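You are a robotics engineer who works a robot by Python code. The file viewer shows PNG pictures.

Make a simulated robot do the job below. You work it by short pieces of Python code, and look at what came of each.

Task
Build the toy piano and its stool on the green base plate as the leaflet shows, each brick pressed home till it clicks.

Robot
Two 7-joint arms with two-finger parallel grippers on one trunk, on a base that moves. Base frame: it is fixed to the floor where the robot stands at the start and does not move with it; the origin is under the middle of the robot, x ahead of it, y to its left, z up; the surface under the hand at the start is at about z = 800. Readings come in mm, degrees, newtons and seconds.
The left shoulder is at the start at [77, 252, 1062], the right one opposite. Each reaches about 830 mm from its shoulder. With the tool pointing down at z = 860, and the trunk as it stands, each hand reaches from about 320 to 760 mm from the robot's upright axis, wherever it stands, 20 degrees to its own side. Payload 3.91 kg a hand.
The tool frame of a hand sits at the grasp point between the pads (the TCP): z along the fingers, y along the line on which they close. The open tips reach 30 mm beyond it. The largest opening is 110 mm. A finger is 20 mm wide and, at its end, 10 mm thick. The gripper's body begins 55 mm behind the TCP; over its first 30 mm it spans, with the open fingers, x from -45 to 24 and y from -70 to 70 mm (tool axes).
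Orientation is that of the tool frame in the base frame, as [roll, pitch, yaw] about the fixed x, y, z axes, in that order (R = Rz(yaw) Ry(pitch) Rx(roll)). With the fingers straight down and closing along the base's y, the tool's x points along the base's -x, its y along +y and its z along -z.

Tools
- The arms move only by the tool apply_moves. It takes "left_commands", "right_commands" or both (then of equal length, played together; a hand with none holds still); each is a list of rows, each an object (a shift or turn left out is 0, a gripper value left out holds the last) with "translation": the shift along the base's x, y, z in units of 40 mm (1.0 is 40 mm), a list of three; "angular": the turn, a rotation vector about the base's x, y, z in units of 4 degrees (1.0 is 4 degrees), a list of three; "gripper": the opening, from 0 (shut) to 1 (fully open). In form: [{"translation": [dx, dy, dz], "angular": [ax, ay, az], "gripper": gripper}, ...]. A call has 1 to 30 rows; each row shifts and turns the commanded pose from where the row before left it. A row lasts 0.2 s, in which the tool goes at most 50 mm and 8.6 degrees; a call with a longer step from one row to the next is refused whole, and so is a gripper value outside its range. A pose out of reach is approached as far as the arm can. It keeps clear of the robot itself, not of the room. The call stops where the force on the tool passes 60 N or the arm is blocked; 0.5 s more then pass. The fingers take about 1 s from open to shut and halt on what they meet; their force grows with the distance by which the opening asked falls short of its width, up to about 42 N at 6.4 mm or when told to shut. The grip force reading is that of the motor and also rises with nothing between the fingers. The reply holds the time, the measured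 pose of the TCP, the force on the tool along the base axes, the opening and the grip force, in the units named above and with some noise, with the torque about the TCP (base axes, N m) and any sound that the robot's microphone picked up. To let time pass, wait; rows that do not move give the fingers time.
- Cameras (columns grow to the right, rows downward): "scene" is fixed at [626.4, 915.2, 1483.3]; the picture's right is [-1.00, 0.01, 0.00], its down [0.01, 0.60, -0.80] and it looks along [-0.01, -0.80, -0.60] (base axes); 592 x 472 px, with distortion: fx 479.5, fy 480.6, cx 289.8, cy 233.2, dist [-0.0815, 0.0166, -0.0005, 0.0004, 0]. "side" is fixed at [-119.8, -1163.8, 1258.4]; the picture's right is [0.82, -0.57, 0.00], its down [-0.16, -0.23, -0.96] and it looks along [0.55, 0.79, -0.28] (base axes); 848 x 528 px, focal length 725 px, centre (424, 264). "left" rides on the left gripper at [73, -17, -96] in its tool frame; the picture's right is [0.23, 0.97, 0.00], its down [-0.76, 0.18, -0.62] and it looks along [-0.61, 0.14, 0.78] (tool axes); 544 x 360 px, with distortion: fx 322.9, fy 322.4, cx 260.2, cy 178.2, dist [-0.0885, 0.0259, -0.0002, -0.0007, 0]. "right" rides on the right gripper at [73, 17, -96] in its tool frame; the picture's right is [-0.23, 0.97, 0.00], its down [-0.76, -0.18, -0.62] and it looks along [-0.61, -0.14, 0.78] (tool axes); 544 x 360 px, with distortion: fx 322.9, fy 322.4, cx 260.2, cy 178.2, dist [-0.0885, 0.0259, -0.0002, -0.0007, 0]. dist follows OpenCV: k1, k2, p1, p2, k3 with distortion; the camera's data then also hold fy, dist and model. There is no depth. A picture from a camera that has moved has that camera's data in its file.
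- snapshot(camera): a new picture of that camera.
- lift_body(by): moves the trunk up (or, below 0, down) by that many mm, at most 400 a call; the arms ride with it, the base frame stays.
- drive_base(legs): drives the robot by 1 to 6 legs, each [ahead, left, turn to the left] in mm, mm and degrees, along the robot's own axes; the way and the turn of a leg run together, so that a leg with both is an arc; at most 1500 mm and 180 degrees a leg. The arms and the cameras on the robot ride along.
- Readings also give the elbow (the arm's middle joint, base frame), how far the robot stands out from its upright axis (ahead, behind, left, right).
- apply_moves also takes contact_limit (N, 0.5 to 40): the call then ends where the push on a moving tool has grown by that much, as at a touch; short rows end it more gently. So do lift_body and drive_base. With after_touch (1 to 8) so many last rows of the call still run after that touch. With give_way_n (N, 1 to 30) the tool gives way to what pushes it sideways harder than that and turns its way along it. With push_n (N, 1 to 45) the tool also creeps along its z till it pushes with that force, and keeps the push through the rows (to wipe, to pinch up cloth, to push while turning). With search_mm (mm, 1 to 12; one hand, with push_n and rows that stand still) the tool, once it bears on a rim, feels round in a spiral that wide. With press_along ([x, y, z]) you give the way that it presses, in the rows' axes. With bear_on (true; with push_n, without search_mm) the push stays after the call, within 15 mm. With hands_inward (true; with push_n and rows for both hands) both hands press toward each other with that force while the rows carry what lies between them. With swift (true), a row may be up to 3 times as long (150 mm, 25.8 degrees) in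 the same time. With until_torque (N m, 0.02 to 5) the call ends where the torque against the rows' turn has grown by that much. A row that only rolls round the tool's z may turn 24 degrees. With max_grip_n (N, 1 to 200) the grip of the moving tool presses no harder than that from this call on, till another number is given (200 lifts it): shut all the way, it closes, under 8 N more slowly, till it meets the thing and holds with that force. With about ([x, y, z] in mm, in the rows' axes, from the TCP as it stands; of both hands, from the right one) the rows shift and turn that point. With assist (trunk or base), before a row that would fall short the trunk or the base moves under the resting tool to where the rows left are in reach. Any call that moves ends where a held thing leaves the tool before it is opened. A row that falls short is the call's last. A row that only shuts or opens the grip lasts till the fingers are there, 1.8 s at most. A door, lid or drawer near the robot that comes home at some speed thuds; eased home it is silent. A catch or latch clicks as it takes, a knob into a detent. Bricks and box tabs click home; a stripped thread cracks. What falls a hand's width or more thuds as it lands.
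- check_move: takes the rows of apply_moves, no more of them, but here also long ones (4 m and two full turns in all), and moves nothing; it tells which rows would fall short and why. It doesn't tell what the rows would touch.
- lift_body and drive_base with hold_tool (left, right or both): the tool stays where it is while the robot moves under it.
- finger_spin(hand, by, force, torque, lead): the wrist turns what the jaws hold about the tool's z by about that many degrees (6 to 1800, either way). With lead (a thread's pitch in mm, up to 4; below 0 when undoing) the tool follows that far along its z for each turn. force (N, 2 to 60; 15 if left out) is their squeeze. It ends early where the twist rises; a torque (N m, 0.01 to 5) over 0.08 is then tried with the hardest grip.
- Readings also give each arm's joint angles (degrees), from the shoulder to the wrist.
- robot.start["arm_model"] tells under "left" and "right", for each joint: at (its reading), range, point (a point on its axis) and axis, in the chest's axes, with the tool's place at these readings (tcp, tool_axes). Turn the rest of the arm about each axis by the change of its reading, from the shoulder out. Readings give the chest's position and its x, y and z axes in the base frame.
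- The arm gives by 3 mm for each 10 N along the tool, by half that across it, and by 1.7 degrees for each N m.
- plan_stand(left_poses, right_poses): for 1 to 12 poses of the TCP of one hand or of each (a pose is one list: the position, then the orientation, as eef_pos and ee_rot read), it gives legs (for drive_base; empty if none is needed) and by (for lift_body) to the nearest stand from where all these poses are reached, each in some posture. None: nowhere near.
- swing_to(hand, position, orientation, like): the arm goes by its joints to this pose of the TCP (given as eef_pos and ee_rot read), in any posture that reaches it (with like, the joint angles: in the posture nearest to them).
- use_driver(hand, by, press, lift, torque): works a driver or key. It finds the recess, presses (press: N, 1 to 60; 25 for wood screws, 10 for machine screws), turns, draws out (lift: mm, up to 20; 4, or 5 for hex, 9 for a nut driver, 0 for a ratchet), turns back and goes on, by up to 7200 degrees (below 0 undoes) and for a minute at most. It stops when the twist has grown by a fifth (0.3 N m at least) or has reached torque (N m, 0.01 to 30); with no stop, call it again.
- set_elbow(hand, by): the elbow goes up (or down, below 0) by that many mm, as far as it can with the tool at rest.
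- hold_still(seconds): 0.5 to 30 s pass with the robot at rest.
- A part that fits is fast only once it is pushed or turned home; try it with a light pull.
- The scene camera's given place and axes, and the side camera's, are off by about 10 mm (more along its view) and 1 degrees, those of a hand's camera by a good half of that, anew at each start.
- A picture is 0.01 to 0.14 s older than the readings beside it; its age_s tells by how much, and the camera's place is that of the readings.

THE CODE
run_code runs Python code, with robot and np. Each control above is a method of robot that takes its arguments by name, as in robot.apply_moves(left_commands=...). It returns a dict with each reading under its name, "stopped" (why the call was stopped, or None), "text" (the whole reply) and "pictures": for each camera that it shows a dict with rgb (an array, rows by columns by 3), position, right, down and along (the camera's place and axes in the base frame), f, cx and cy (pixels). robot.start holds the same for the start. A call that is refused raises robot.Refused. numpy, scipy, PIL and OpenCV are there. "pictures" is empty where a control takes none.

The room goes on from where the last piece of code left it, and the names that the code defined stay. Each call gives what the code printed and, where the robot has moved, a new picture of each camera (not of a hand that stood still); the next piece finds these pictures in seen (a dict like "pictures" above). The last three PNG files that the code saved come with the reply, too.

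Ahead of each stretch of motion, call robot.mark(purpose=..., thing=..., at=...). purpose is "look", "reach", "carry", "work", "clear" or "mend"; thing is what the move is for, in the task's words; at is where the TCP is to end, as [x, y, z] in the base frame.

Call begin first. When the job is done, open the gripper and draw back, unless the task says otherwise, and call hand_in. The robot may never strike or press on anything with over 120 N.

Request:
begin()

```text
The code runs in /workdir/runs/start0.
t: 0.0
left_eef_pos: [405.1, 148.4, 1065.6]
left_ee_rot: [-180.0, 0.0, -180.0]
left_force: [0.1, 0.1, 0.0]
left_moment: [-0.03, 0.0, 0.01]
left_opening: 110.0
left_grasp_force: 0.0
left_joint angles: [130.0, 34.7, -62.9, 114.9, -69.3, 115.2, -93.5]
left_elbow: [359.1, 419.1, 1119.5]
right_eef_pos: [395.1, -178.1, 1126.7]
right_ee_rot: [179.9, 0.0, 179.9]
right_force: [-0.6, -0.2, -0.4]
right_moment: [-0.02, 0.01, -0.02]
right_opening: 110.2
right_grasp_force: 0.2
right_joint angles: [143.7, 39.7, -68.2, 110.8, 120.7, -115.2, 81.5]
right_elbow: [326.8, -444.7, 1170.5]
trunk travel left (down, up): [-325.0, 189.0]
robot x, y, heading: [-0.1, -0.8, 0.2]
stands out: [457.0, 311.0, 493.0, 516.0]
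chest position: [59.4, 0.0, 1073.3]
chest axes: [[0.8457, 0.0, -0.5337], [0.0, 1.0, 0.0], [0.5337, 0.0, 0.8457]]
at 0 s; pictures: scene, right, left, side
```

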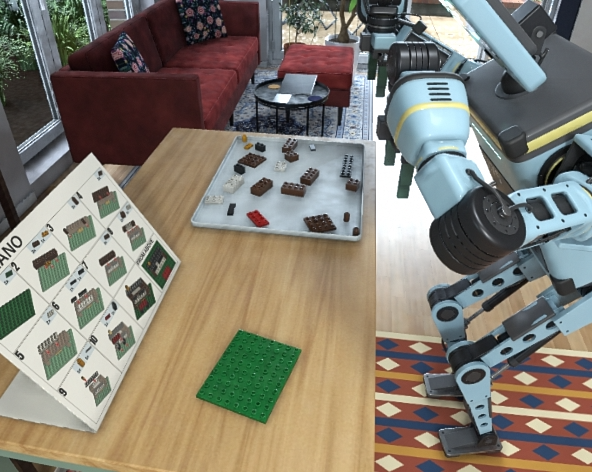

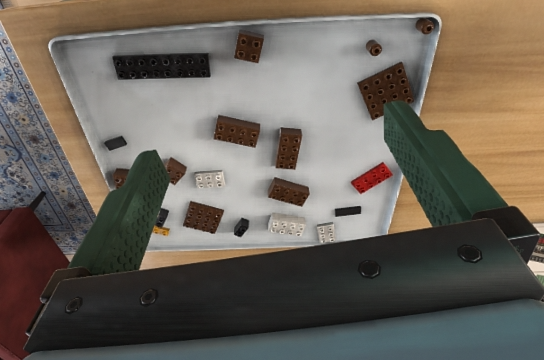

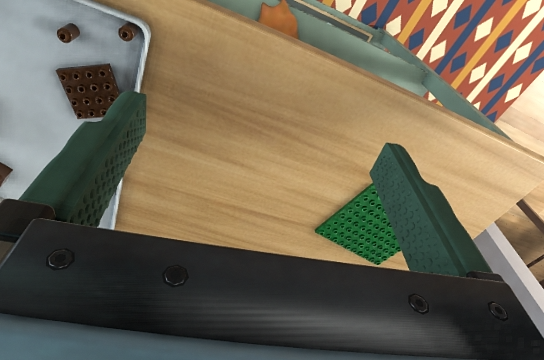

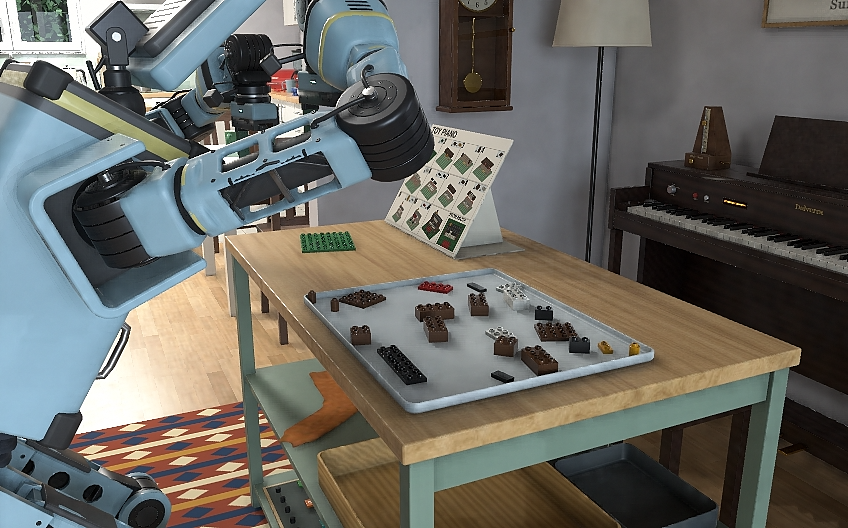

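```python
import cv2, numpy as np
from PIL import Image
print(robot.start.keys())
print(robot.start['arm_model'])
P=robot.start['pictures']
for k,v in P.items():
    print(k,{a:(b if a!='rgb' else b.shape) for a,b in v.items()})
def crop(pic,x0,y0,x1,y1,s,name):
    im=pic['rgb'] if isinstance(pic,dict) else pic
    c=cv2.resize(im[y0:y1,x0:x1],None,fx=s,fy=s,interpolation=cv2.INTER_CUBIC)
    Image.fromarray(c).save(name)
crop(P['scene'],0,140,200,440,4,'a.png')
crop(P['scene'],180,120,380,250,6,'b.png')
crop(P['side'],370,110,540,270,6,'c.png')
```

```text
dict_keys(['stopped', 'text', 't', 'left_eef_pos', 'left_ee_rot', 'left_force', 'left_moment', 'left_opening', 'left_grasp_force', 'left_joint angles', 'left_elbow', 'right_eef_pos', 'right_ee_rot', 'right_force', 'right_moment', 'right_opening', 'right_grasp_force', 'right_joint angles', 'right_elbow', 'trunk travel left (down, up)', 'robot x, y, heading', 'stands out', 'chest position', 'chest axes', 'pictures', 'arm_model'])
{'left': {'at': [130.05, 34.68, -62.85, 114.92, -69.25, 115.16, -93.47], 'range': [[-66.0, 170.0], [-23.0, 147.0], [-147.0, 147.0], [2.0, 144.0], [-164.0, 164.0], [-115.0, 115.0], [-172.0, 172.0]], 'point': [[20.0, 182.0, 0.0], [20.0, 252.0, 0.0], [82.8, 308.8, 52.8], [232.3, 419.4, 196.3], [232.9, 336.9, 257.5], [195.3, 148.1, 338.8], [224.7, 148.1, 292.3]], 'axis': [[0.0, -1.0, 0.0], [-0.6434, 0.0, 0.7655], [-0.6295, -0.569, -0.5291], [0.7713, -0.3752, -0.5141], [0.18, 0.9034, -0.3892], [0.8441, 0.0613, 0.5326], [-0.5336, 0.0001, 0.8457]], 'slides': [False, False, False, False, False, False, False], 'tcp': [296.7, 148.1, 178.2], 'tool_axes': [[-0.8457, -0.0007, -0.5336], [-0.0006, 1.0, -0.0005], [0.5336, -0.0001, -0.8457]]}, 'right': {'at': [143.7, 39.7, -68.24, 110.8, 120.75, -115.17, 81.5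], 'range': [[-66.0, 170.0], [-23.0, 147.0], [-147.0, 147.0], [2.0, 144.0], [-164.0, 164.0], [-115.0, 115.0], [-172.0, 172.0]], 'point': [[20.0, -182.0, 0.0], [20.0, -252.0, 0.0], [65.5, -315.8, 61.9], [173.1, -443.2, 227.3], [175.4, -365.5, 294.6], [151.8, -178.6, 384.8], [181.2, -178.6, 338.3]], 'axis': [[0.0, -1.0, 0.0], [0.806, 0.0, -0.592], [0.4554, -0.6388, 0.6201], [-0.8887, -0.2853, 0.3589], [-0.1128, 0.8948, 0.432], [0.8362, -0.1493, 0.5276], [0.5337, 0.0003, -0.8457]], 'slides': [False, False, False, False, False, False, False], 'tcp': [253.2, -178.5, 224.1], 'tool_axes': [[-0.8457, 0.0016, -0.5337], [0.0012, 1.0, 0.0011], [0.5337, 0.0003, -0.8457]]}}
scene {'position': array([ 626.4,  915.2, 1483.3]), 'right': array([-0.9999,  0.0104,  0.    ]), 'down': array([ 0.0063,  0.6013, -0.799 ]), 'along': array([-0.0083, -0.7989, -0.6014]), 'f': 479.5, 'cx': 289.8, 'cy': 233.2, 'fy': 480.6, 'dist': array([-0.0815,  0.0166, -0.0005,  0.0004,  0.    ]), 'model': 'radial', 'age_s': 0.038, 'rgb': (472, 592, 3)}
right {'position': array([ 320.5, -161.9, 1222.5]), 'right': array([ 0.2273,  0.9738, -0.0016]), 'down': array([ 0.7615, -0.1767,  0.6236]), 'along': array([ 0.607 , -0.143 , -0.7818]), 'f': 322.9, 'cx': 260.2, 'cy': 178.2, 'fy': 322.4, 'dist': array([-0.0885,  0.0259, -0.0002, -0.0007,  0.    ]), 'model': 'radial', 'age_s': 0.022, 'rgb': (360, 544, 3)}
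left {'position': array([ 333.9,  131.3, 1161.4]), 'right': array([-2.274e-01,  9.738e-01, -4.000e-04]), 'down': array([0.761 , 0.1779, 0.624 ]), 'along': array([ 0.6077,  0.1417, -0.7815]), 'f': 322.9, 'cx': 260.2, 'cy': 178.2, 'fy': 322.4, 'dist': array([-0.0885,  0.0259, -0.0002, -0.0007,  0.    ]), 'model': 'radial', 'age_s': 0.034, 'rgb': (360, 544, 3)}
side {'position': array([ -119.8, -1163.8,  1258.4]), 'right': array([ 0.8192, -0.5735,  0.    ]), 'down': array([-0.1609, -0.2298, -0.9599]), 'along': array([ 0.5505,  0.7863, -0.2805]), 'f': 725.3, 'cx': 424.0, 'cy': 264.0, 'age_s': 0.019, 'rgb': (528, 848, 3)}
at 0 s; pictures: a.png, b.png, c.png
```

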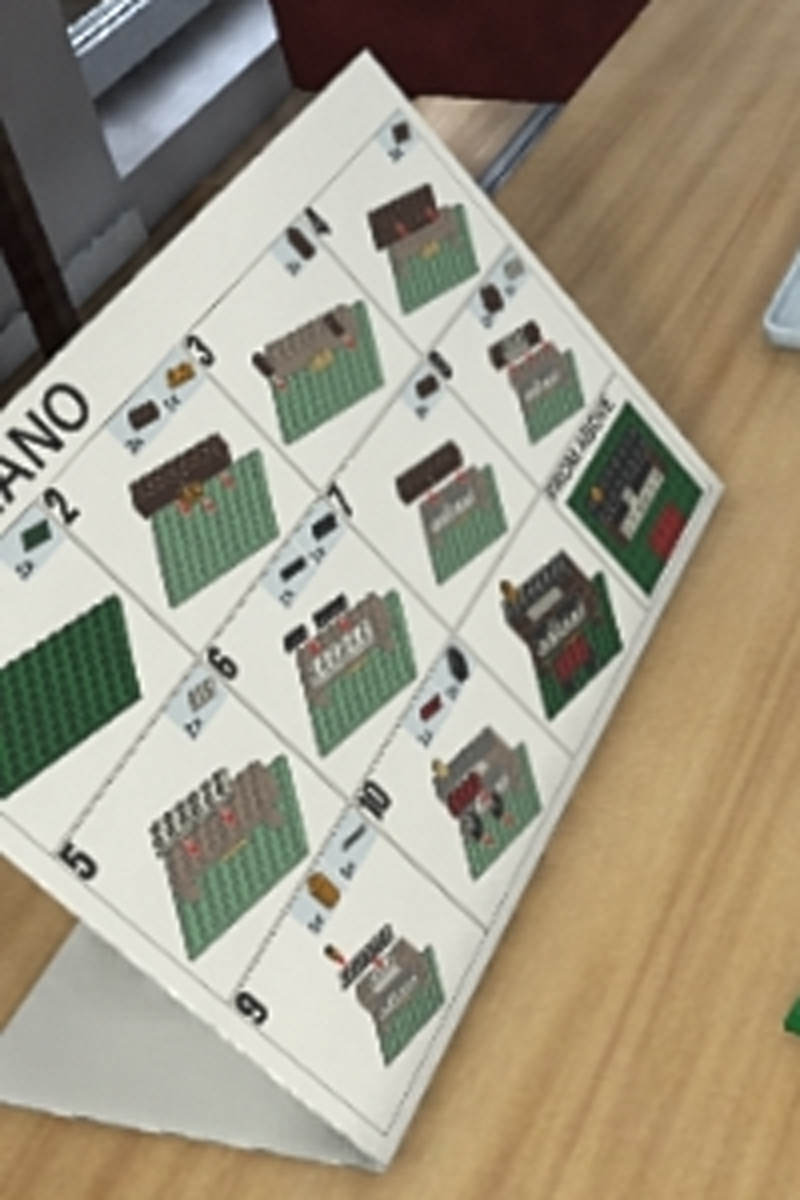

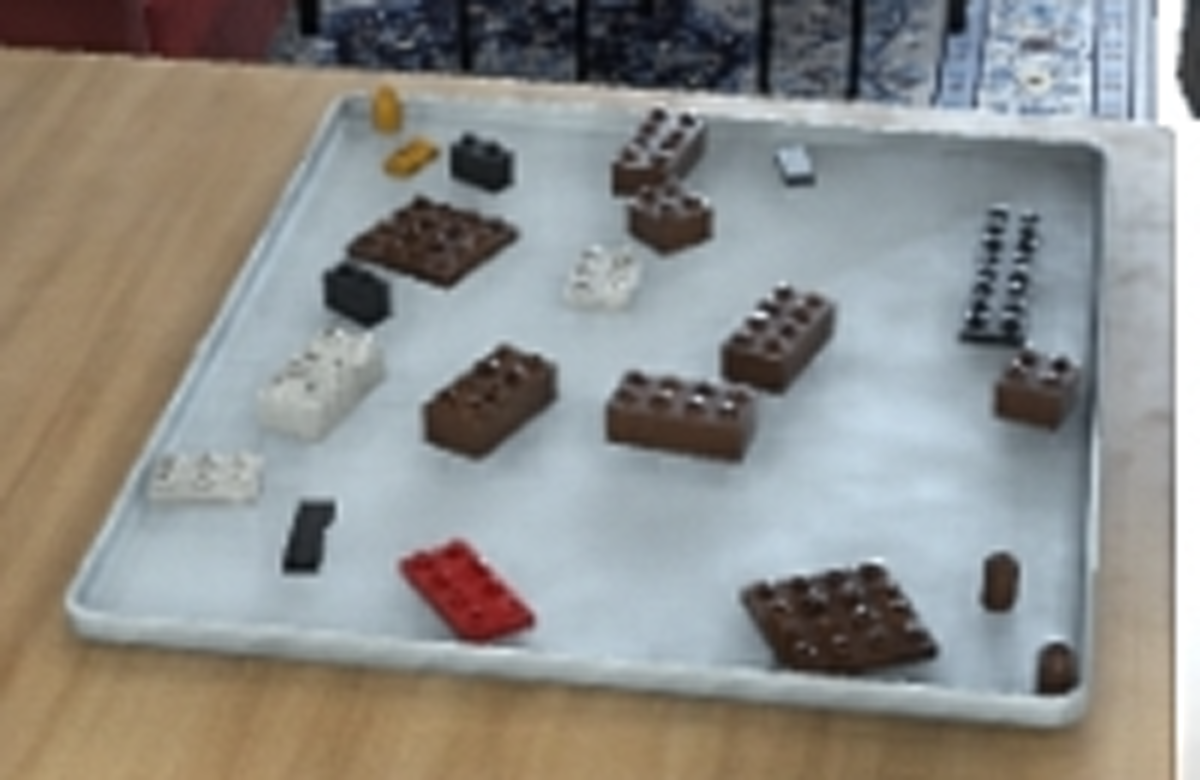

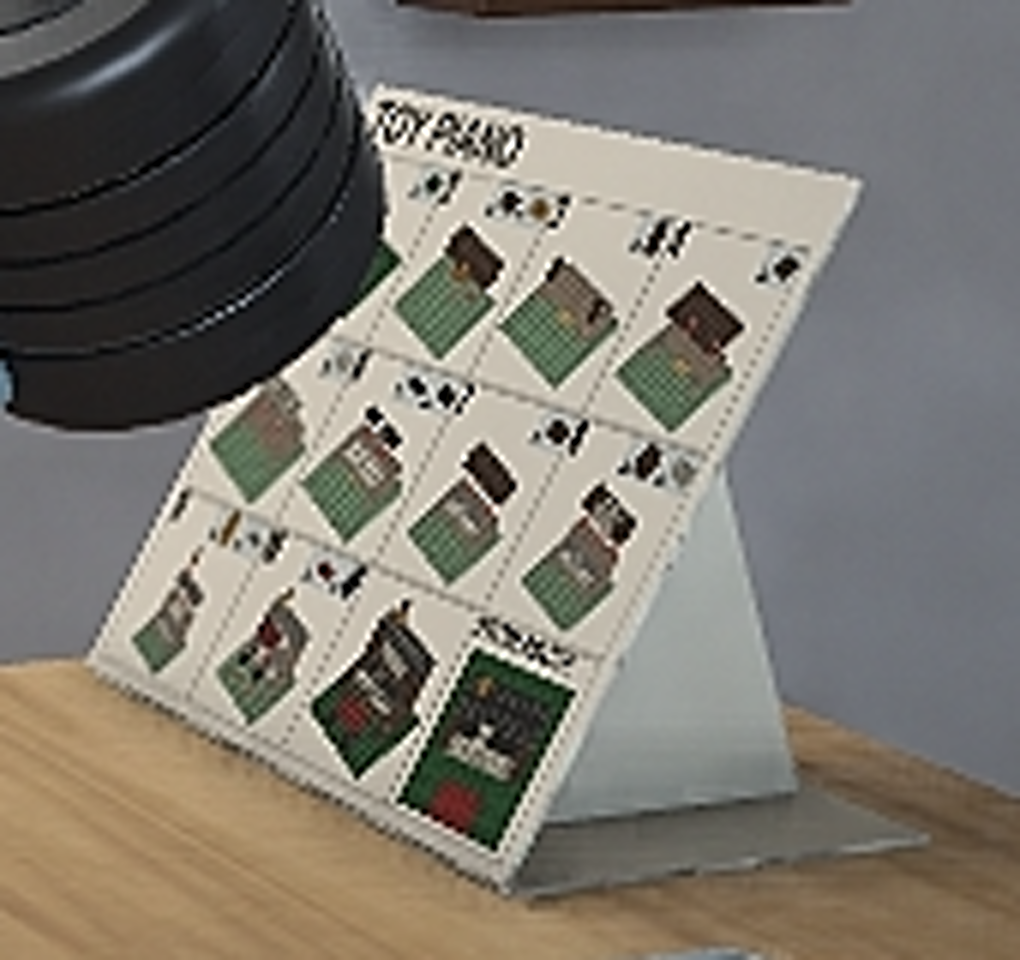

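```python
from scipy.spatial.transform import Rotation as Rot
def Kof(p): return np.array([[p['f'],0,p['cx']],[0,p.get('fy',p['f']),p['cy']],[0,0,1.]])
def Dof(p): return np.array(p.get('dist',np.zeros(5)),float)
def Rof(p):
    M=np.array([p['right'],p['down'],p['along']],float)
    u,s,vt=np.linalg.svd(M); return u@vt
def ray(p,uv):
    uv=np.array(uv,float).reshape(-1,1,2)
    n=cv2.undistortPointsIter(uv,Kof(p),Dof(p),None,None,(3,50,1e-9)).reshape(-1,2)
    d=np.c_[n,np.ones(len(n))]@Rof(p)
    return d/np.linalg.norm(d,axis=1)[:,None]
def onz(p,uv,z):
    d=ray(p,uv); t=(z-p['position'][2])/d[:,2]
    return p['position']+d*t[:,None]
def proj(p,X):
    X=np.array(X,float).reshape(-1,3)
    c=(X-p['position'])@Rof(p).T
    x=c[:,0]/c[:,2]; y=c[:,1]/c[:,2]; k=Dof(p); r2=x*x+y*y
    f=1+k[0]*r2+k[1]*r2*r2+k[4]*r2**3
    xd=x*f+2*k[2]*x*y+k[3]*(r2+2*x*x); yd=y*f+k[2]*(r2+2*y*y)+2*k[3]*x*y
    K=Kof(p); return np.c_[K[0,0]*xd+K[0,2],K[1,1]*yd+K[1,2]]
def tri(obs):
    A=np.zeros((3,3));b=np.zeros(3)
    for p,uv in obs:
        d=ray(p,uv)[0]; M=np.eye(3)-np.outer(d,d); A+=M; b+=M@p['position']
    X=np.linalg.solve(A,b)
    return X,[np.round(proj(p,X)[0]-uv,1) for p,uv in obs]
np.set_printoptions(precision=2,suppress=True,linewidth=160)
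S,D,L,Rr=P['scene'],P['side'],P['left'],P['right']
print('plate',onz(S,[(240,331),(301,350),(265,423),(196,397)],803))
print('plate side',onz(D,[(301,234),(348,231),(355,249),(302,253)],803))
print('tray',onz(S,[(191,221),(236,135),(364,144),(360,238)],812))
print('leaf bottom',onz(S,[(96,432),(181,262)],800))
print('leaf TR',tri([(S,(91.5,152)),(D,(513.5,140))]))
print('leaf BR',tri([(S,(181,262)),(D,(455,258.5))]))
print('leaf BL',tri([(S,(96,432)),(D,(384.5,220))]))
print('table',onz(S,[(172,128),(376,141),(374,470),(0,441)],800))
print('round brown',tri([(S,(346.5,214)),(Rr,(372,46)),(L,(65,33)),(D,(334,300))]))
print('red',tri([(S,(258,218)),(Rr,(371,177)),(D,(435,286))]))
crop(S,180,320,320,430,7,'a.png')
crop(Rr,40,0,450,260,3,'b.png')
crop(D,290,220,670,420,4,'c.png')
```

```text
plate [[712.98 312.87 803.  ]
 [600.59 358.55 803.  ]
 [660.88 502.57 803.  ]
 [775.37 455.15 803.  ]]
plate side [[671.12 525.14 803.  ]
 [787.73 483.81 803.  ]
 [711.63 313.61 803.  ]
 [591.06 353.79 803.  ]]
tray [[ 855.56  -28.04  812.  ]
 [ 784.63 -502.03  812.  ]
 [ 381.77 -434.09  812.  ]
 [ 455.79   43.39  812.  ]]
leaf bottom [[924.08 517.88 800.  ]
 [857.92 110.29 800.  ]]
leaf TR (array([1003.11,   86.89, 1062.62]), [array([-1. , -1.6]), array([-0.8,  1.3])])
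leaf BR (array([858.51, 110.89, 801.63]), [array([-0.4, -0.4]), array([-0.4,  0.3])])
leaf BL (array([922.94, 520.78, 807.19]), [array([-1. , -0.8]), array([-0.6,  0.4])])
table [[1009.37 -586.98  800.  ]
 [ 335.85 -479.48  800.  ]
 [ 500.77  579.1   800.  ]
 [1071.33  536.81  800.  ]]
round brown (array([466.27, -48.99, 817.44]), [array([ 4.6, -0.8]), array([4.4, 1.7]), array([-1.2,  6. ]), array([2.7, 3.9])])
red (array([689.82, -52.03, 805.13]), [array([ 2. , -0.8]), array([3.6, 2.1]), array([1.8, 2.7])])
at 0 s; pictures: a.png, b.png, c.png
```

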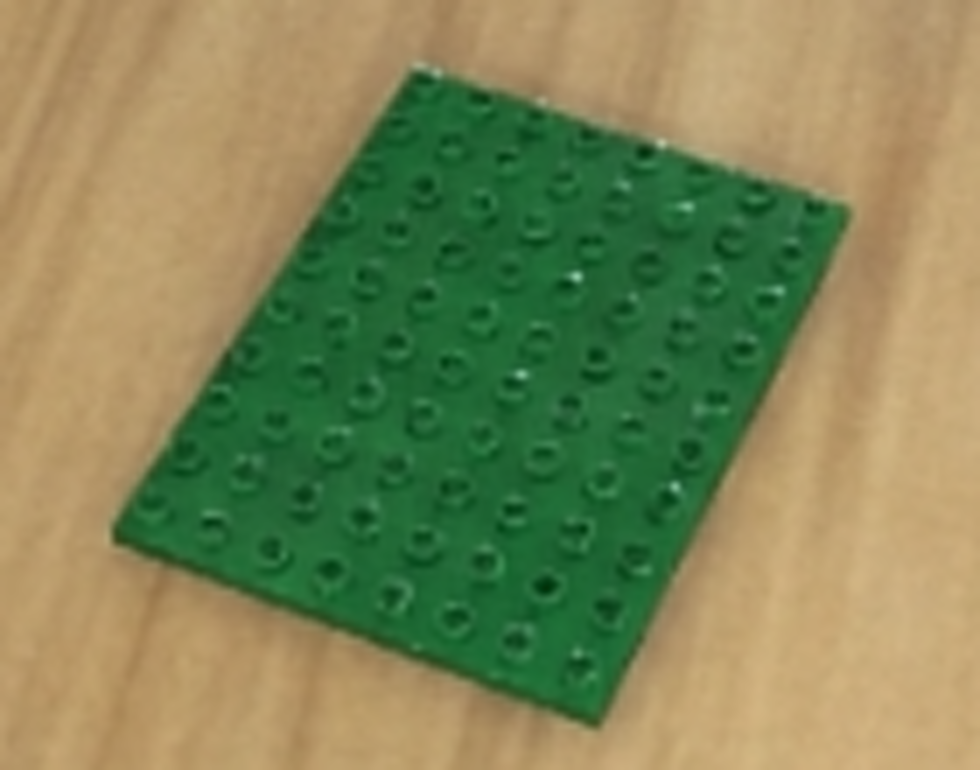

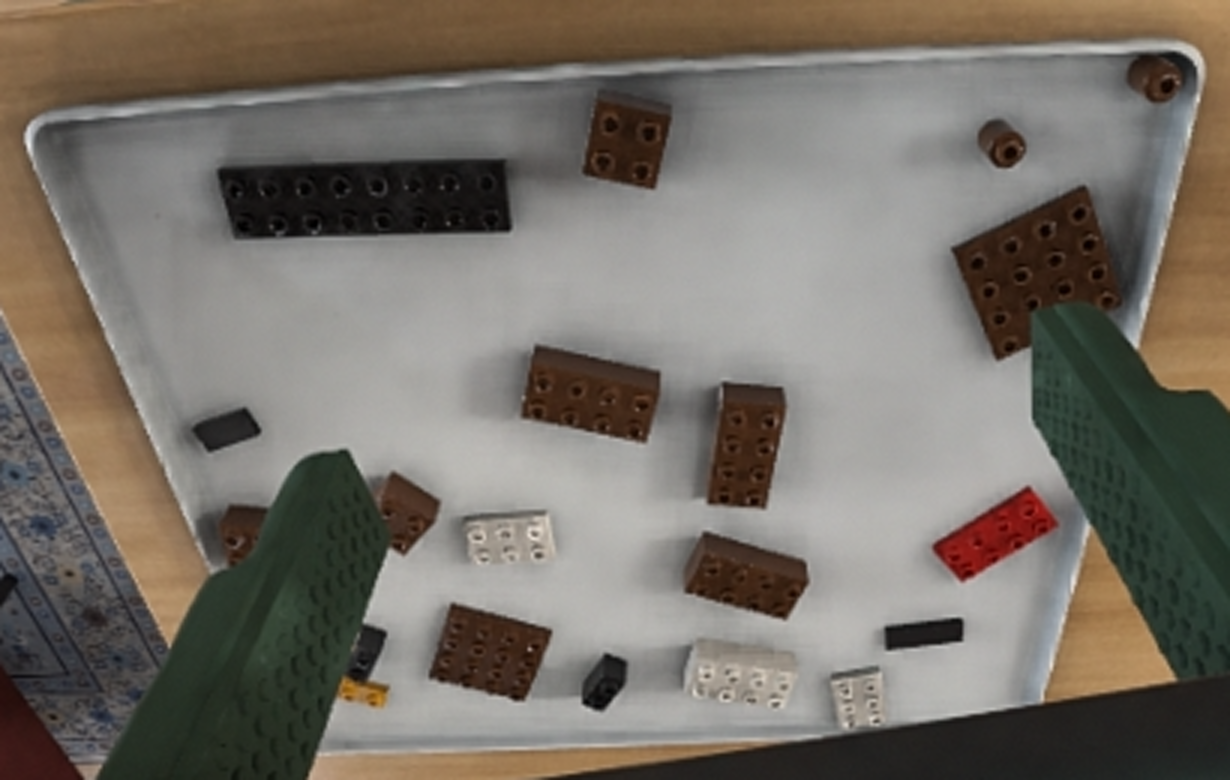

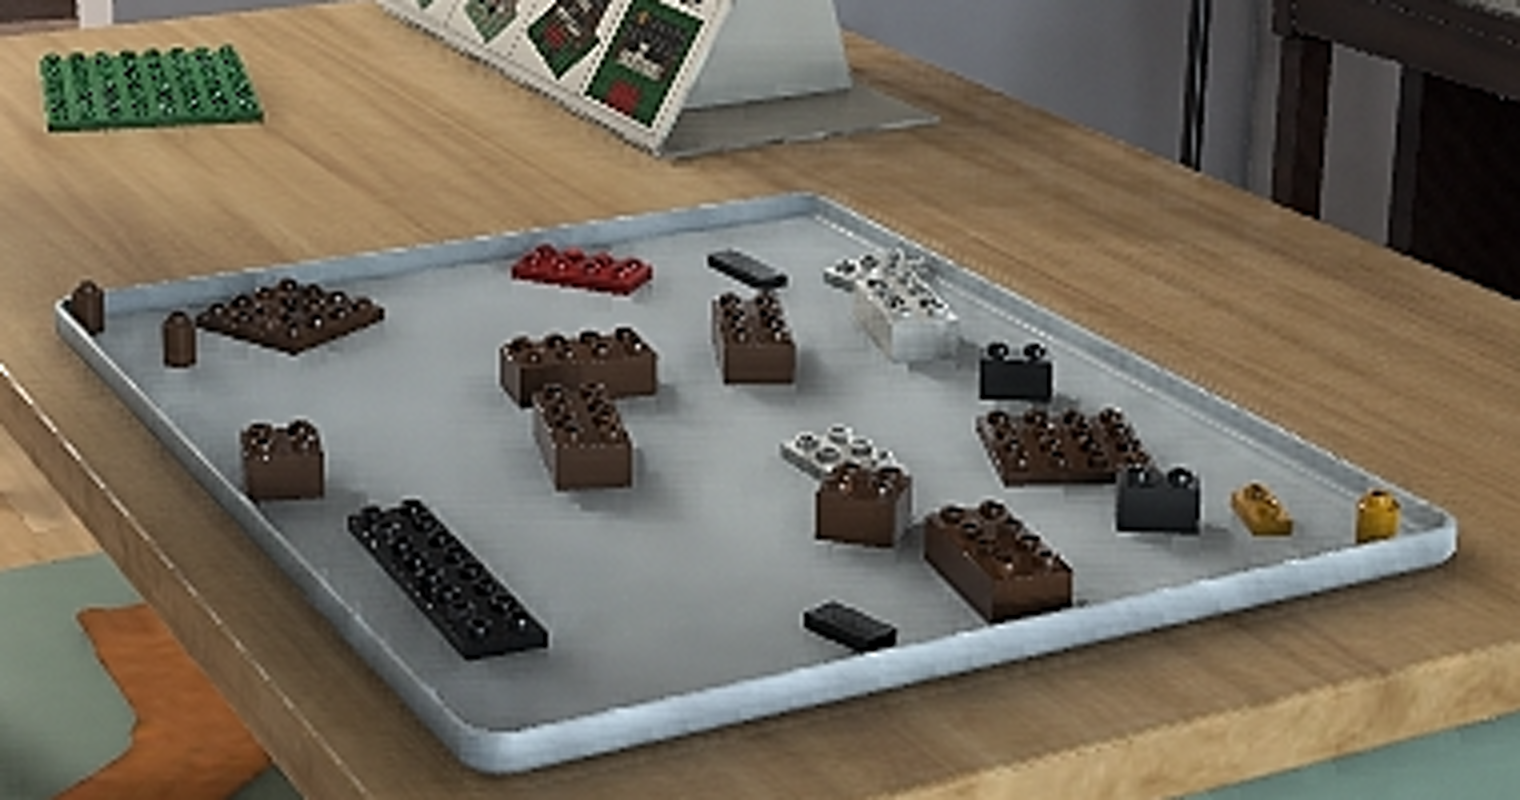

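```python
def snap(cam,n=1):
    ims=[];
    for i in range(n):
        r=robot.snapshot(camera=cam); p=r['pictures'][cam]; ims.append(p['rgb'].astype(np.float32))
    p=dict(p); p['rgb']=np.clip(np.mean(ims,0)+.5,0,255).astype(np.uint8); p['r']={k:v for k,v in r.items() if k!='pictures'}
    return p
S=snap('scene',6); D=snap('side',6); Rr=snap('right',6); L=snap('left',6)
print(S['r']['text'])
def rect(p,o,u,v,w,h,s):
    xs,ys=np.meshgrid((np.arange(int(w*s))+.5)/s,(np.arange(int(h*s))+.5)/s)
    X=o+xs[...,None]*u+ys[...,None]*v
    uv=proj(p,X.reshape(-1,3)).reshape(xs.shape+(2,)).astype(np.float32)
    return cv2.remap(p['rgb'],uv[...,0],uv[...,1],cv2.INTER_CUBIC)
BL=np.array([923.5,519,803.]);BR=np.array([858.3,110.7,801.]);TR=np.array([1003.1,86.9,1062.6])
u=(BR-BL)/np.linalg.norm(BR-BL); v=(BR-TR)/np.linalg.norm(BR-TR)
print(np.linalg.norm(BR-BL),np.linalg.norm(BR-TR),np.cross(v,u))
TL=BL+TR-BR
Image.fromarray(rect(S,TL,u,v,420,300,3.5)).save('a.png')
pts=[[688,407,830],[760,-450,810],[450,-300,810],[470,20,810],[790,-60,810]]
print(robot.plan_stand(left_poses=[p+[180,0,180] for p in pts]))
print(robot.plan_stand(right_poses=[p+[180,0,180] for p in pts]))
print(robot.plan_stand(left_poses=[[688,407,830,180,0,180]]))
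```

```text
taken
413.477847048666 299.94672860359714 [-0.86  0.14  0.49]
{'stopped': None, 'text': 'legs: None\nby: None', 'legs': None, 'by': None, 'pictures': {}}
{'stopped': None, 'text': 'legs: None\nby: None', 'legs': None, 'by': None, 'pictures': {}}
{'stopped': None, 'text': 'legs: [[75.0, 0.0, 0.0], [0.0, 0.0, -15.0]]\nby: 0.0', 'legs': [[75.0, 0.0, 0.0], [0.0, 0.0, -15.0]], 'by': 0.0, 'pictures': {}}
at 0 s; pictures: scene, side, a.png
```

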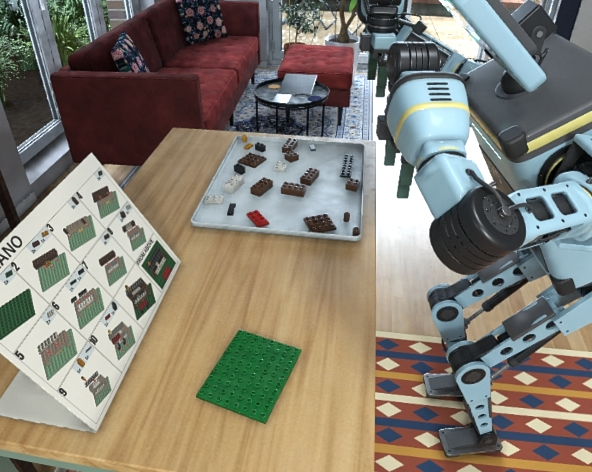

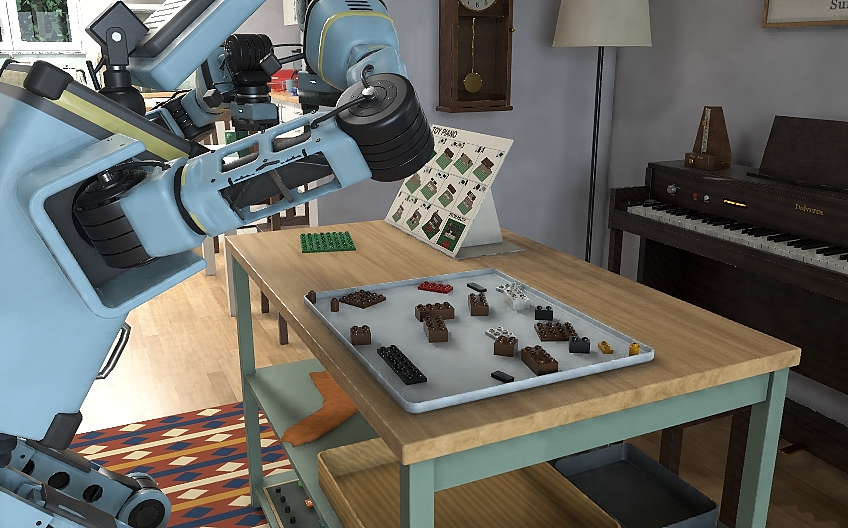

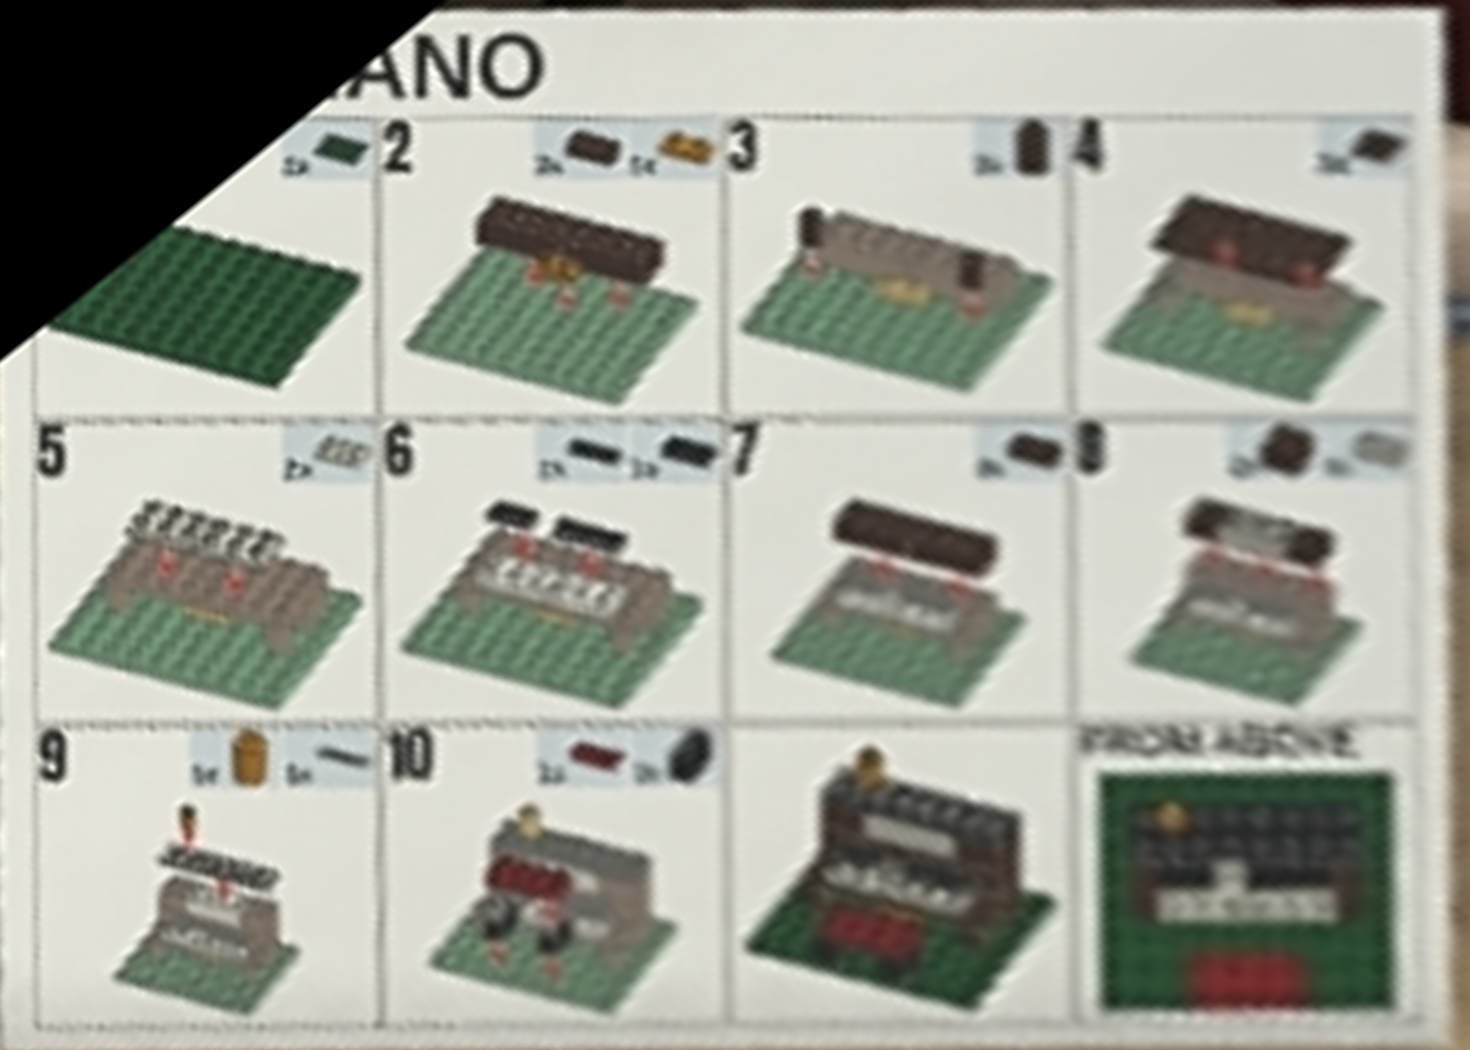

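```python
print('feet',onz(S,[(424,376),(428,397),(438,431),(446,456),(502,452)],20))
AM=robot.start['arm_model']
def fk(hand,q,full=False):
    m=AM[hand]; R=np.eye(3); t=np.zeros(3); pts=[]; axs=[]
    for i in range(7):
        a=np.array(m['axis'][i]); a=a/np.linalg.norm(a); p=np.array(m['point'][i])
        pts.append(R@p+t); axs.append(R@a)
        Ri=Rot.from_rotvec(a*np.radians(q[i]-m['at'][i])).as_matrix()
        t=t+R@(p-Ri@p); R=R@Ri
    T=R@np.array(m['tcp'])+t; A=R@np.array(m['tool_axes']).T
    return (T,A,np.array(pts),np.array(axs)) if full else (T,A)
st=robot.start
CA=np.array(st['chest axes']).T; CP=np.array(st['chest position'])
for h in ('left','right'):
    T,A,pts,axs=fk(h,st[h+'_joint angles'],True); print(CA@T+CP, CA@A); print(pts@CA.T+CP)
def tryposes(**k):
    r=robot.plan_stand(**k); return r['legs'],r['by']
for p in [[760,-450,810],[450,-300,810],[470,20,810],[790,-60,810],[600,-130,810],[700,-150,810]]:
    print(p,tryposes(left_poses=[[688,407,830,180,0,180],p+[180,0,180]]),tryposes(right_poses=[[688,407,830,180,0,180],p+[180,0,180]]))
print(robot.check_move(left_commands=[{'translation':[(688-405)/40,(407-148)/40,(830-1065)/40]}])['text'])
print(robot.check_move(right_commands=[{'translation':[(760-395)/40,(-450+178)/40,(810-1126)/40]}])['text'])
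```

```text
feet [[ 122.39 -153.12   20.  ]
 [ 128.24  -63.66   20.  ]
 [ 124.79   68.24   20.  ]
 [ 120.27  156.29   20.  ]
 [ -65.86  149.85   20.  ]]
[ 405.69  148.39 1065.17] [[-1. -0. -0.]
 [-0.  1.  0.]
 [ 0.  0. -1.]]
[[  76.31  182.   1062.63]
 [  76.31  252.   1062.63]
 [ 157.59  308.83 1073.69]
 [ 360.62  419.49 1115.05]
 [ 393.93  336.99 1166.4 ]
 [ 405.79  148.15 1255.1 ]
 [ 405.8   148.22 1200.09]]
[ 393.22 -178.59 1127.87] [[-1.  0.  0.]
 [ 0.  1.  0.]
 [-0.  0. -1.]]
[[  76.31 -182.   1062.63]
 [  76.31 -252.   1062.63]
 [ 147.83 -315.8  1090.69]
 [ 327.09 -443.21 1173.16]
 [ 364.91 -365.53 1228.9 ]
 [ 393.02 -178.67 1317.89]
 [ 393.13 -178.67 1262.87]]
[760, -450, 810] ([[75.0, -75.0, 0.0], [0.0, 0.0, -60.0]], -100.0) ([[75.0, 0.0, 0.0], [0.0, 0.0, 60.0]], -100.0)
[450, -300, 810] ([[75.0, 0.0, 0.0], [0.0, 0.0, -30.0]], 0.0) ([[150.0, 300.0, 0.0], [0.0, 0.0, 15.0]], 0.0)
[470, 20, 810] ([[75.0, 0.0, 0.0], [0.0, 0.0, -15.0]], 0.0) ([[150.0, 450.0, 0.0]], 0.0)
[790, -60, 810] ([[75.0, -75.0, 0.0], [0.0, 0.0, -30.0]], -100.0) ([[150.0, 300.0, 0.0], [0.0, 0.0, 15.0]], -100.0)
[600, -130, 810] ([[75.0, 0.0, 0.0], [0.0, 0.0, -15.0]], -100.0) ([[150.0, 300.0, 0.0], [0.0, 0.0, 15.0]], 0.0)
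[700, -150, 810] ([[75.0, -75.0, 0.0], [0.0, 0.0, -30.0]], 0.0) ([[150.0, 300.0, 0.0], [0.0, 0.0, 15.0]], 0.0)
left hand would fall short: row 1 (row 1: joint 7 at its end (1 is at the shoulder); short by 13.0 mm and 0.0 degrees; another posture of the arm reaches the last pose; with assist the robot looks for a place from which the rows are in reach)
right hand would fall short: row 1 (row 1: the arm is stretched; short by 89.0 mm and 0.0 degrees; no clear posture reaches the last pose from here; it does with the base 100.0 mm ahead and 0.0 to the left and the trunk moved by -150.0; with assist the robot looks for a place from which the rows are in reach)
at 0 s; pictures: scene, side
```

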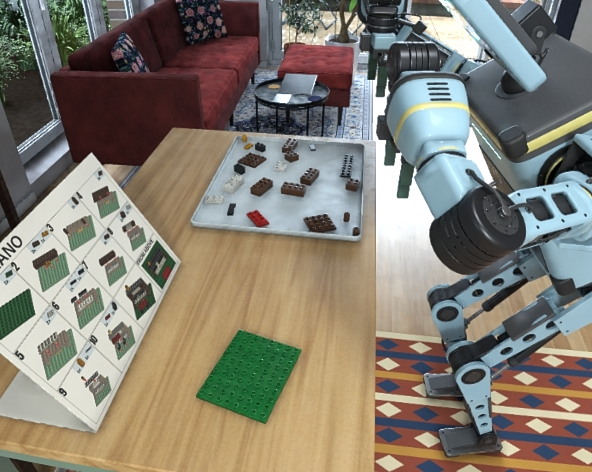

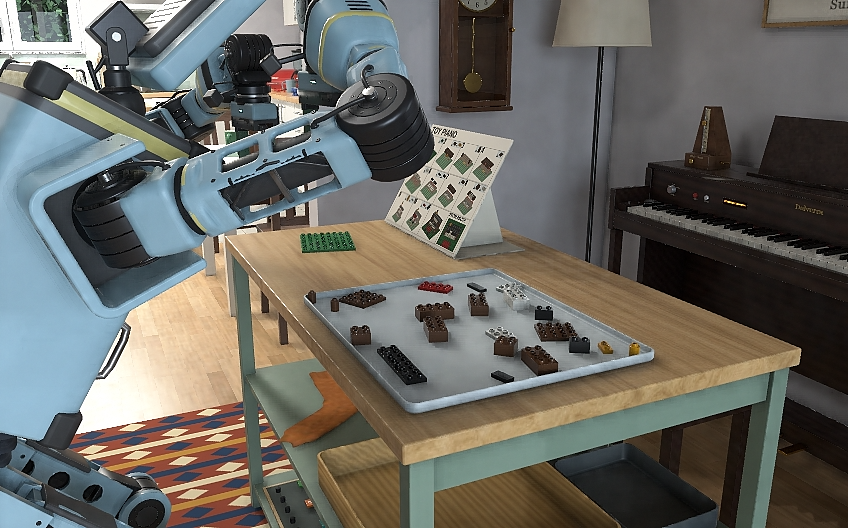

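```python
def ony(p,uv,y):
    d=ray(p,uv); t=(y-p['position'][1])/d[:,1]
    return p['position']+d*t[:,None]
print('knee',ony(S,[(429,302)],-110),ony(S,[(453,378)],110),ony(D,[(171,505)],-110))
print('shelf',tri([(L,(372,40)),(D,(246,375))]))
pc={'brA':((293,187),820),'brB':((310,175),820),'brC':((262,185),820),'brD':((290,144),820),'gold':((248.5,146),808),'rndA':((346.5,215),820),'rndB':((356,230),820),
'p44A':((320,222),808),'p44B':((252.5,160),808),'w23A':((214,199),808),'w23B':((280.5,166),808),'t3':((231.5,209),808),'t2':((312.5,147),808),
'b22A':((353,183),820),'b22B':((292,155),820),'w24':((233.5,182),820),'p28':((347,165.5),808),'candle':((244.5,136),820),'k12A':((239.5,167),820),'k12B':((260.5,145),820),'red':((258,218),808)}
for k,(uv,z) in pc.items(): print(k,onz(S,uv,z)[0])
crop(S,380,240,592,472,4,'a.png')
crop(D,0,220,460,528,3,'b.png')
```

```text
knee [[ 192.48 -110.    446.93]] [[161.99 110.   368.07]] [[ 124.86 -110.    564.24]]
shelf (array([447.38, 382.45, 517.02]), [array([ 1.3, -1.7]), array([ 1.6, -0.3])])
brA [ 606.69 -168.18  820.  ]
brB [ 559.04 -230.47  820.  ]
brC [ 688.9  -179.23  820.  ]
brD [ 611.93 -419.33  820.  ]
gold [ 740.4  -431.49  808.  ]
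rndA [479.   -37.78 820.  ]
rndB [463.27  23.28 820.  ]
p44A [543.61 -26.1  808.  ]
p44B [ 723.19 -340.63  808.  ]
w23A [ 812.14 -131.12  808.  ]
w23B [ 640.54 -303.44  808.  ]
t3 [762.57 -84.38 808.  ]
t2 [ 542.48 -422.33  808.  ]
b22A [ 445.73 -187.19  820.  ]
b22B [ 606.81 -347.6   820.  ]
w24 [ 766.08 -195.7   820.  ]
p28 [ 448.41 -304.77  808.  ]
candle [ 755.21 -477.38  820.  ]
k12A [ 756.05 -277.57  820.  ]
k12B [ 702.08 -413.71  820.  ]
red [694.21 -44.43 808.  ]
at 0 s; pictures: a.png, b.png
```

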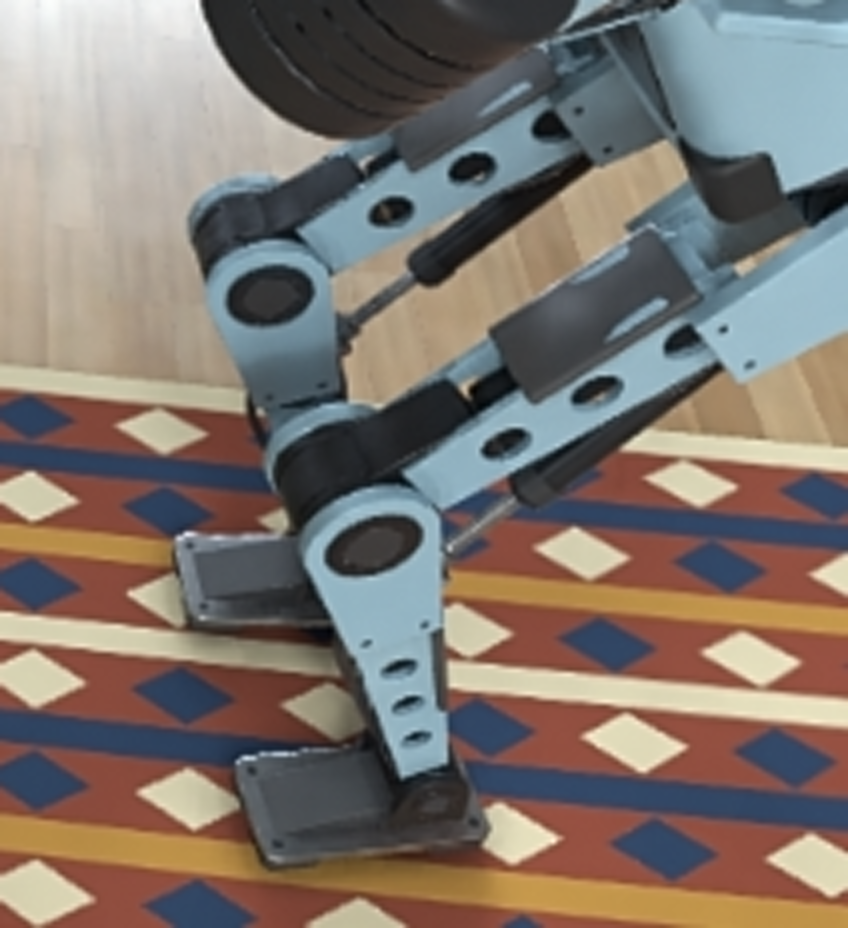

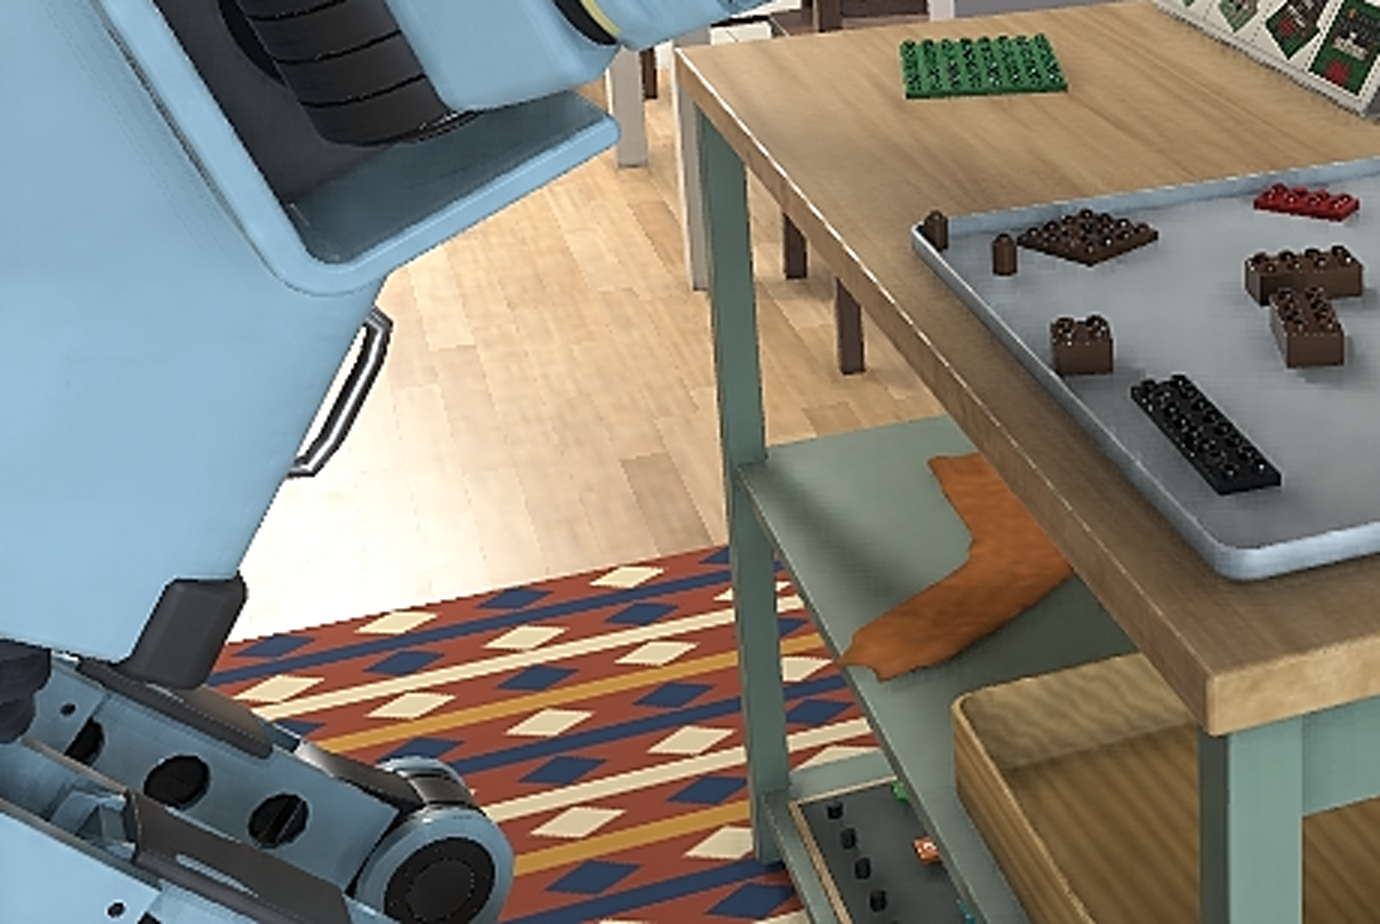

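```python
def Rz(d): return Rot.from_euler('z',d,degrees=True).as_matrix()
def Rdown(psi): return Rz(psi)@np.diag([-1.,1,-1])
def Rrd(e): return Rot.from_euler('xyz',e,degrees=True).as_matrix()
def yawof(R): return np.degrees(np.arctan2(-R[1,0],-R[0,0]))
def wrap(a): return (a+180)%360-180
nT=np.array([0.988,-0.154]); tT=np.array([0.154,0.988]); E0=np.array([410.7,0])
def stand(phi,bs,marg=35):
    d=190*np.cos(np.radians(phi))+205*abs(np.sin(np.radians(phi)))+marg
    h=phi-8.9
    sh=Rz(h)[:2,:2]@np.array([76,-252])
    b=bs-sh@tT
    return np.r_[E0-d*nT+b*tT,h]
def longrows(p0,psi0,way):
    rows=[]
    for p,psi in way:
        n=int(max(1,np.ceil(abs(psi-psi0)/80)))
        for i in range(n): rows.append({'translation':list((np.array(p)-p0)/40/n),'angular':[0,0,(psi-psi0)/4/n]})
        p0=np.array(p,float); psi0=psi
    return rows
def tostand(s,p,psi):
    q=Rz(-s[2])@(np.array(p,float)-np.r_[s[:2],0]); return q,psi-s[2]
PP={k:onz(S,uv,z)[0] for k,(uv,z) in pc.items()}
p0=np.array(st['right_eef_pos'])
import time
t0=time.time()
for phi,bs in [(0,60),(20,60),(35,50)]:
    s=stand(phi,bs); print('stand',phi,bs,s)
    for nm,p,psi in [('farL',[735,425,835],67),('candle',[745,432,905],67),('ends',[696,404,835],-23),('stoolL',[655,448,835],-23),('farLhi',[735,425,950],67)]:
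        w=[tostand(s,[560,200,960],40),tostand(s,p,psi)]
        print(' ',nm,robot.check_move(right_commands=longrows(p0,0,w))['text'][:200])
    for k,p in PP.items():
        w=[tostand(s,[600,-100,960],0),tostand(s,[p[0],p[1],833],-20)]
        tx=robot.check_move(right_commands=longrows(p0,0,w))['text']
        if 'short' in tx: print(' ',k,tx[:200])
print(time.time()-t0)
```

```text
stand 0 60 [236.45 342.94  -8.9 ]
  farL right hand would fall short: row 2 (row 2: the arm would meet the other arm; short by 152.0 mm and 14.0 degrees; the last pose is in reach with the trunk moved by 50.0 mm; with assist the robot looks 
  candle right hand would fall short: row 2 (row 2: the arm would meet the other arm; short by 152.0 mm and 14.0 degrees; no clear posture reaches the last pose from here; it does with the base 0.0 mm ahead an
  ends right hand would fall short: row 2 (row 2: the arm would meet the other arm; short by 118.0 mm and 27.0 degrees; the last pose is in reach with the trunk moved by 50.0 mm; with assist the robot looks 
  stoolL right hand would fall short: row 2 (row 2: the arm would meet the other arm; short by 139.0 mm and 30.0 degrees; the last pose is in reach with the trunk moved by 50.0 mm; with assist the robot looks 
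  farLhi right hand would fall short: row 2 (row 2: the arm would meet the other arm; short by 139.0 mm and 13.0 degrees; the last pose is in reach with the trunk moved by 100.0 mm; with assist the robot looks
  gold right hand would fall short: row 2 (row 2: the arm is stretched; short by 57.0 mm and 2.0 degrees; no clear posture reaches the last pose from here; it does with the base 71.0 mm ahead and -71.0 to th
  rndA right hand would fall short: row 2 (row 2: joint 4 at its end (1 is at the shoulder); short by 24.0 mm and 3.0 degrees; the last pose is in reach with the trunk moved by 50.0 mm; with assist the robot
  rndB right hand would fall short: row 2 (row 2: joint 4 at its end (1 is at the shoulder); short by 76.0 mm and 7.0 degrees; the last pose is in reach with the trunk moved by 100.0 mm; with assist the robo
  candle right hand would fall short: row 2 (row 2: the arm is stretched; short by 106.0 mm and 4.0 degrees; no clear posture reaches the last pose from here; it does with the base 141.0 mm ahead and -141.0 to
  k12B right hand would fall short: row 2 (row 2: the arm is stretched; short by 14.0 mm and 1.0 degrees; the last pose is in reach with the trunk moved by -100.0 mm; with assist the robot looks for a place 
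stand 20 60 [172.17 311.34  11.1 ]
  farL every row is in reach
  candle every row is in reach
  ends every row is in reach
  stoolL every row is in reach
  farLhi every row is in reach
  gold right hand would fall short: row 2 (row 2: the arm is stretched; short by 38.0 mm and 2.0 degrees; no clear posture reaches the last pose from here; it does with the base 0.0 mm ahead and -100.0 to th
  rndA right hand would fall short: row 2 (row 2: joint 4 at its end (1 is at the shoulder); short by 55.0 mm and 6.0 degrees; the last pose is in reach with the trunk moved by 100.0 mm; with assist the robo
  rndB right hand would fall short: row 2 (row 2: joint 4 at its end (1 is at the shoulder); short by 102.0 mm and 9.0 degrees; the last pose is in reach with the trunk moved by 150.0 mm; with assist the rob
  candle right hand would fall short: row 2 (row 2: the arm is stretched; short by 86.0 mm and 4.0 degrees; no clear posture reaches the last pose from here; it does with the base 0.0 mm ahead and -200.0 to th
stand 35 50 [138.97 257.88  26.1 ]
  farL every row is in reach
  candle every row is in reach
  ends every row is in reach
  stoolL every row is in reach
  farLhi every row is in reach
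  gold right hand would fall short: row 2 (row 2: the arm is stretched; short by 11.0 mm and 1.0 degrees; no clear posture reaches the last pose from here; it does with the base 0.0 mm ahead and -100.0 to th
  rndA right hand would fall short: row 2 (row 2: joint 4 at its end (1 is at the shoulder); short by 89.0 mm and 10.0 degrees; the last pose is in reach with the trunk moved by 150.0 mm; with assist the rob
  rndB right hand would fall short: row 2 (row 2: joint 4 at its end (1 is at the shoulder); short by 134.0 mm and 12.0 degrees; the last pose is in reach with the trunk moved by 150.0 mm; with assist the ro
  p44A right hand would fall short: row 2 (row 2: joint 4 at its end (1 is at the shoulder); short by 24.0 mm and 3.0 degrees; the last pose is in reach with the trunk moved by 50.0 mm; with assist the robot
  b22A right hand would fall short: row 2 (row 2: joint 2 at its end (1 is at the shoulder); short by 41.0 mm and 4.0 degrees; another posture of the arm reaches the last pose; with assist the robot looks fo
  candle right hand would fall short: row 2 (row 2: the arm is stretched; short by 59.0 mm and 3.0 degrees; no clear posture reaches the last pose from here; it does with the base 0.0 mm ahead and -200.0 to th
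21.299988746643066
at 0 s; pictures: scene, side
```

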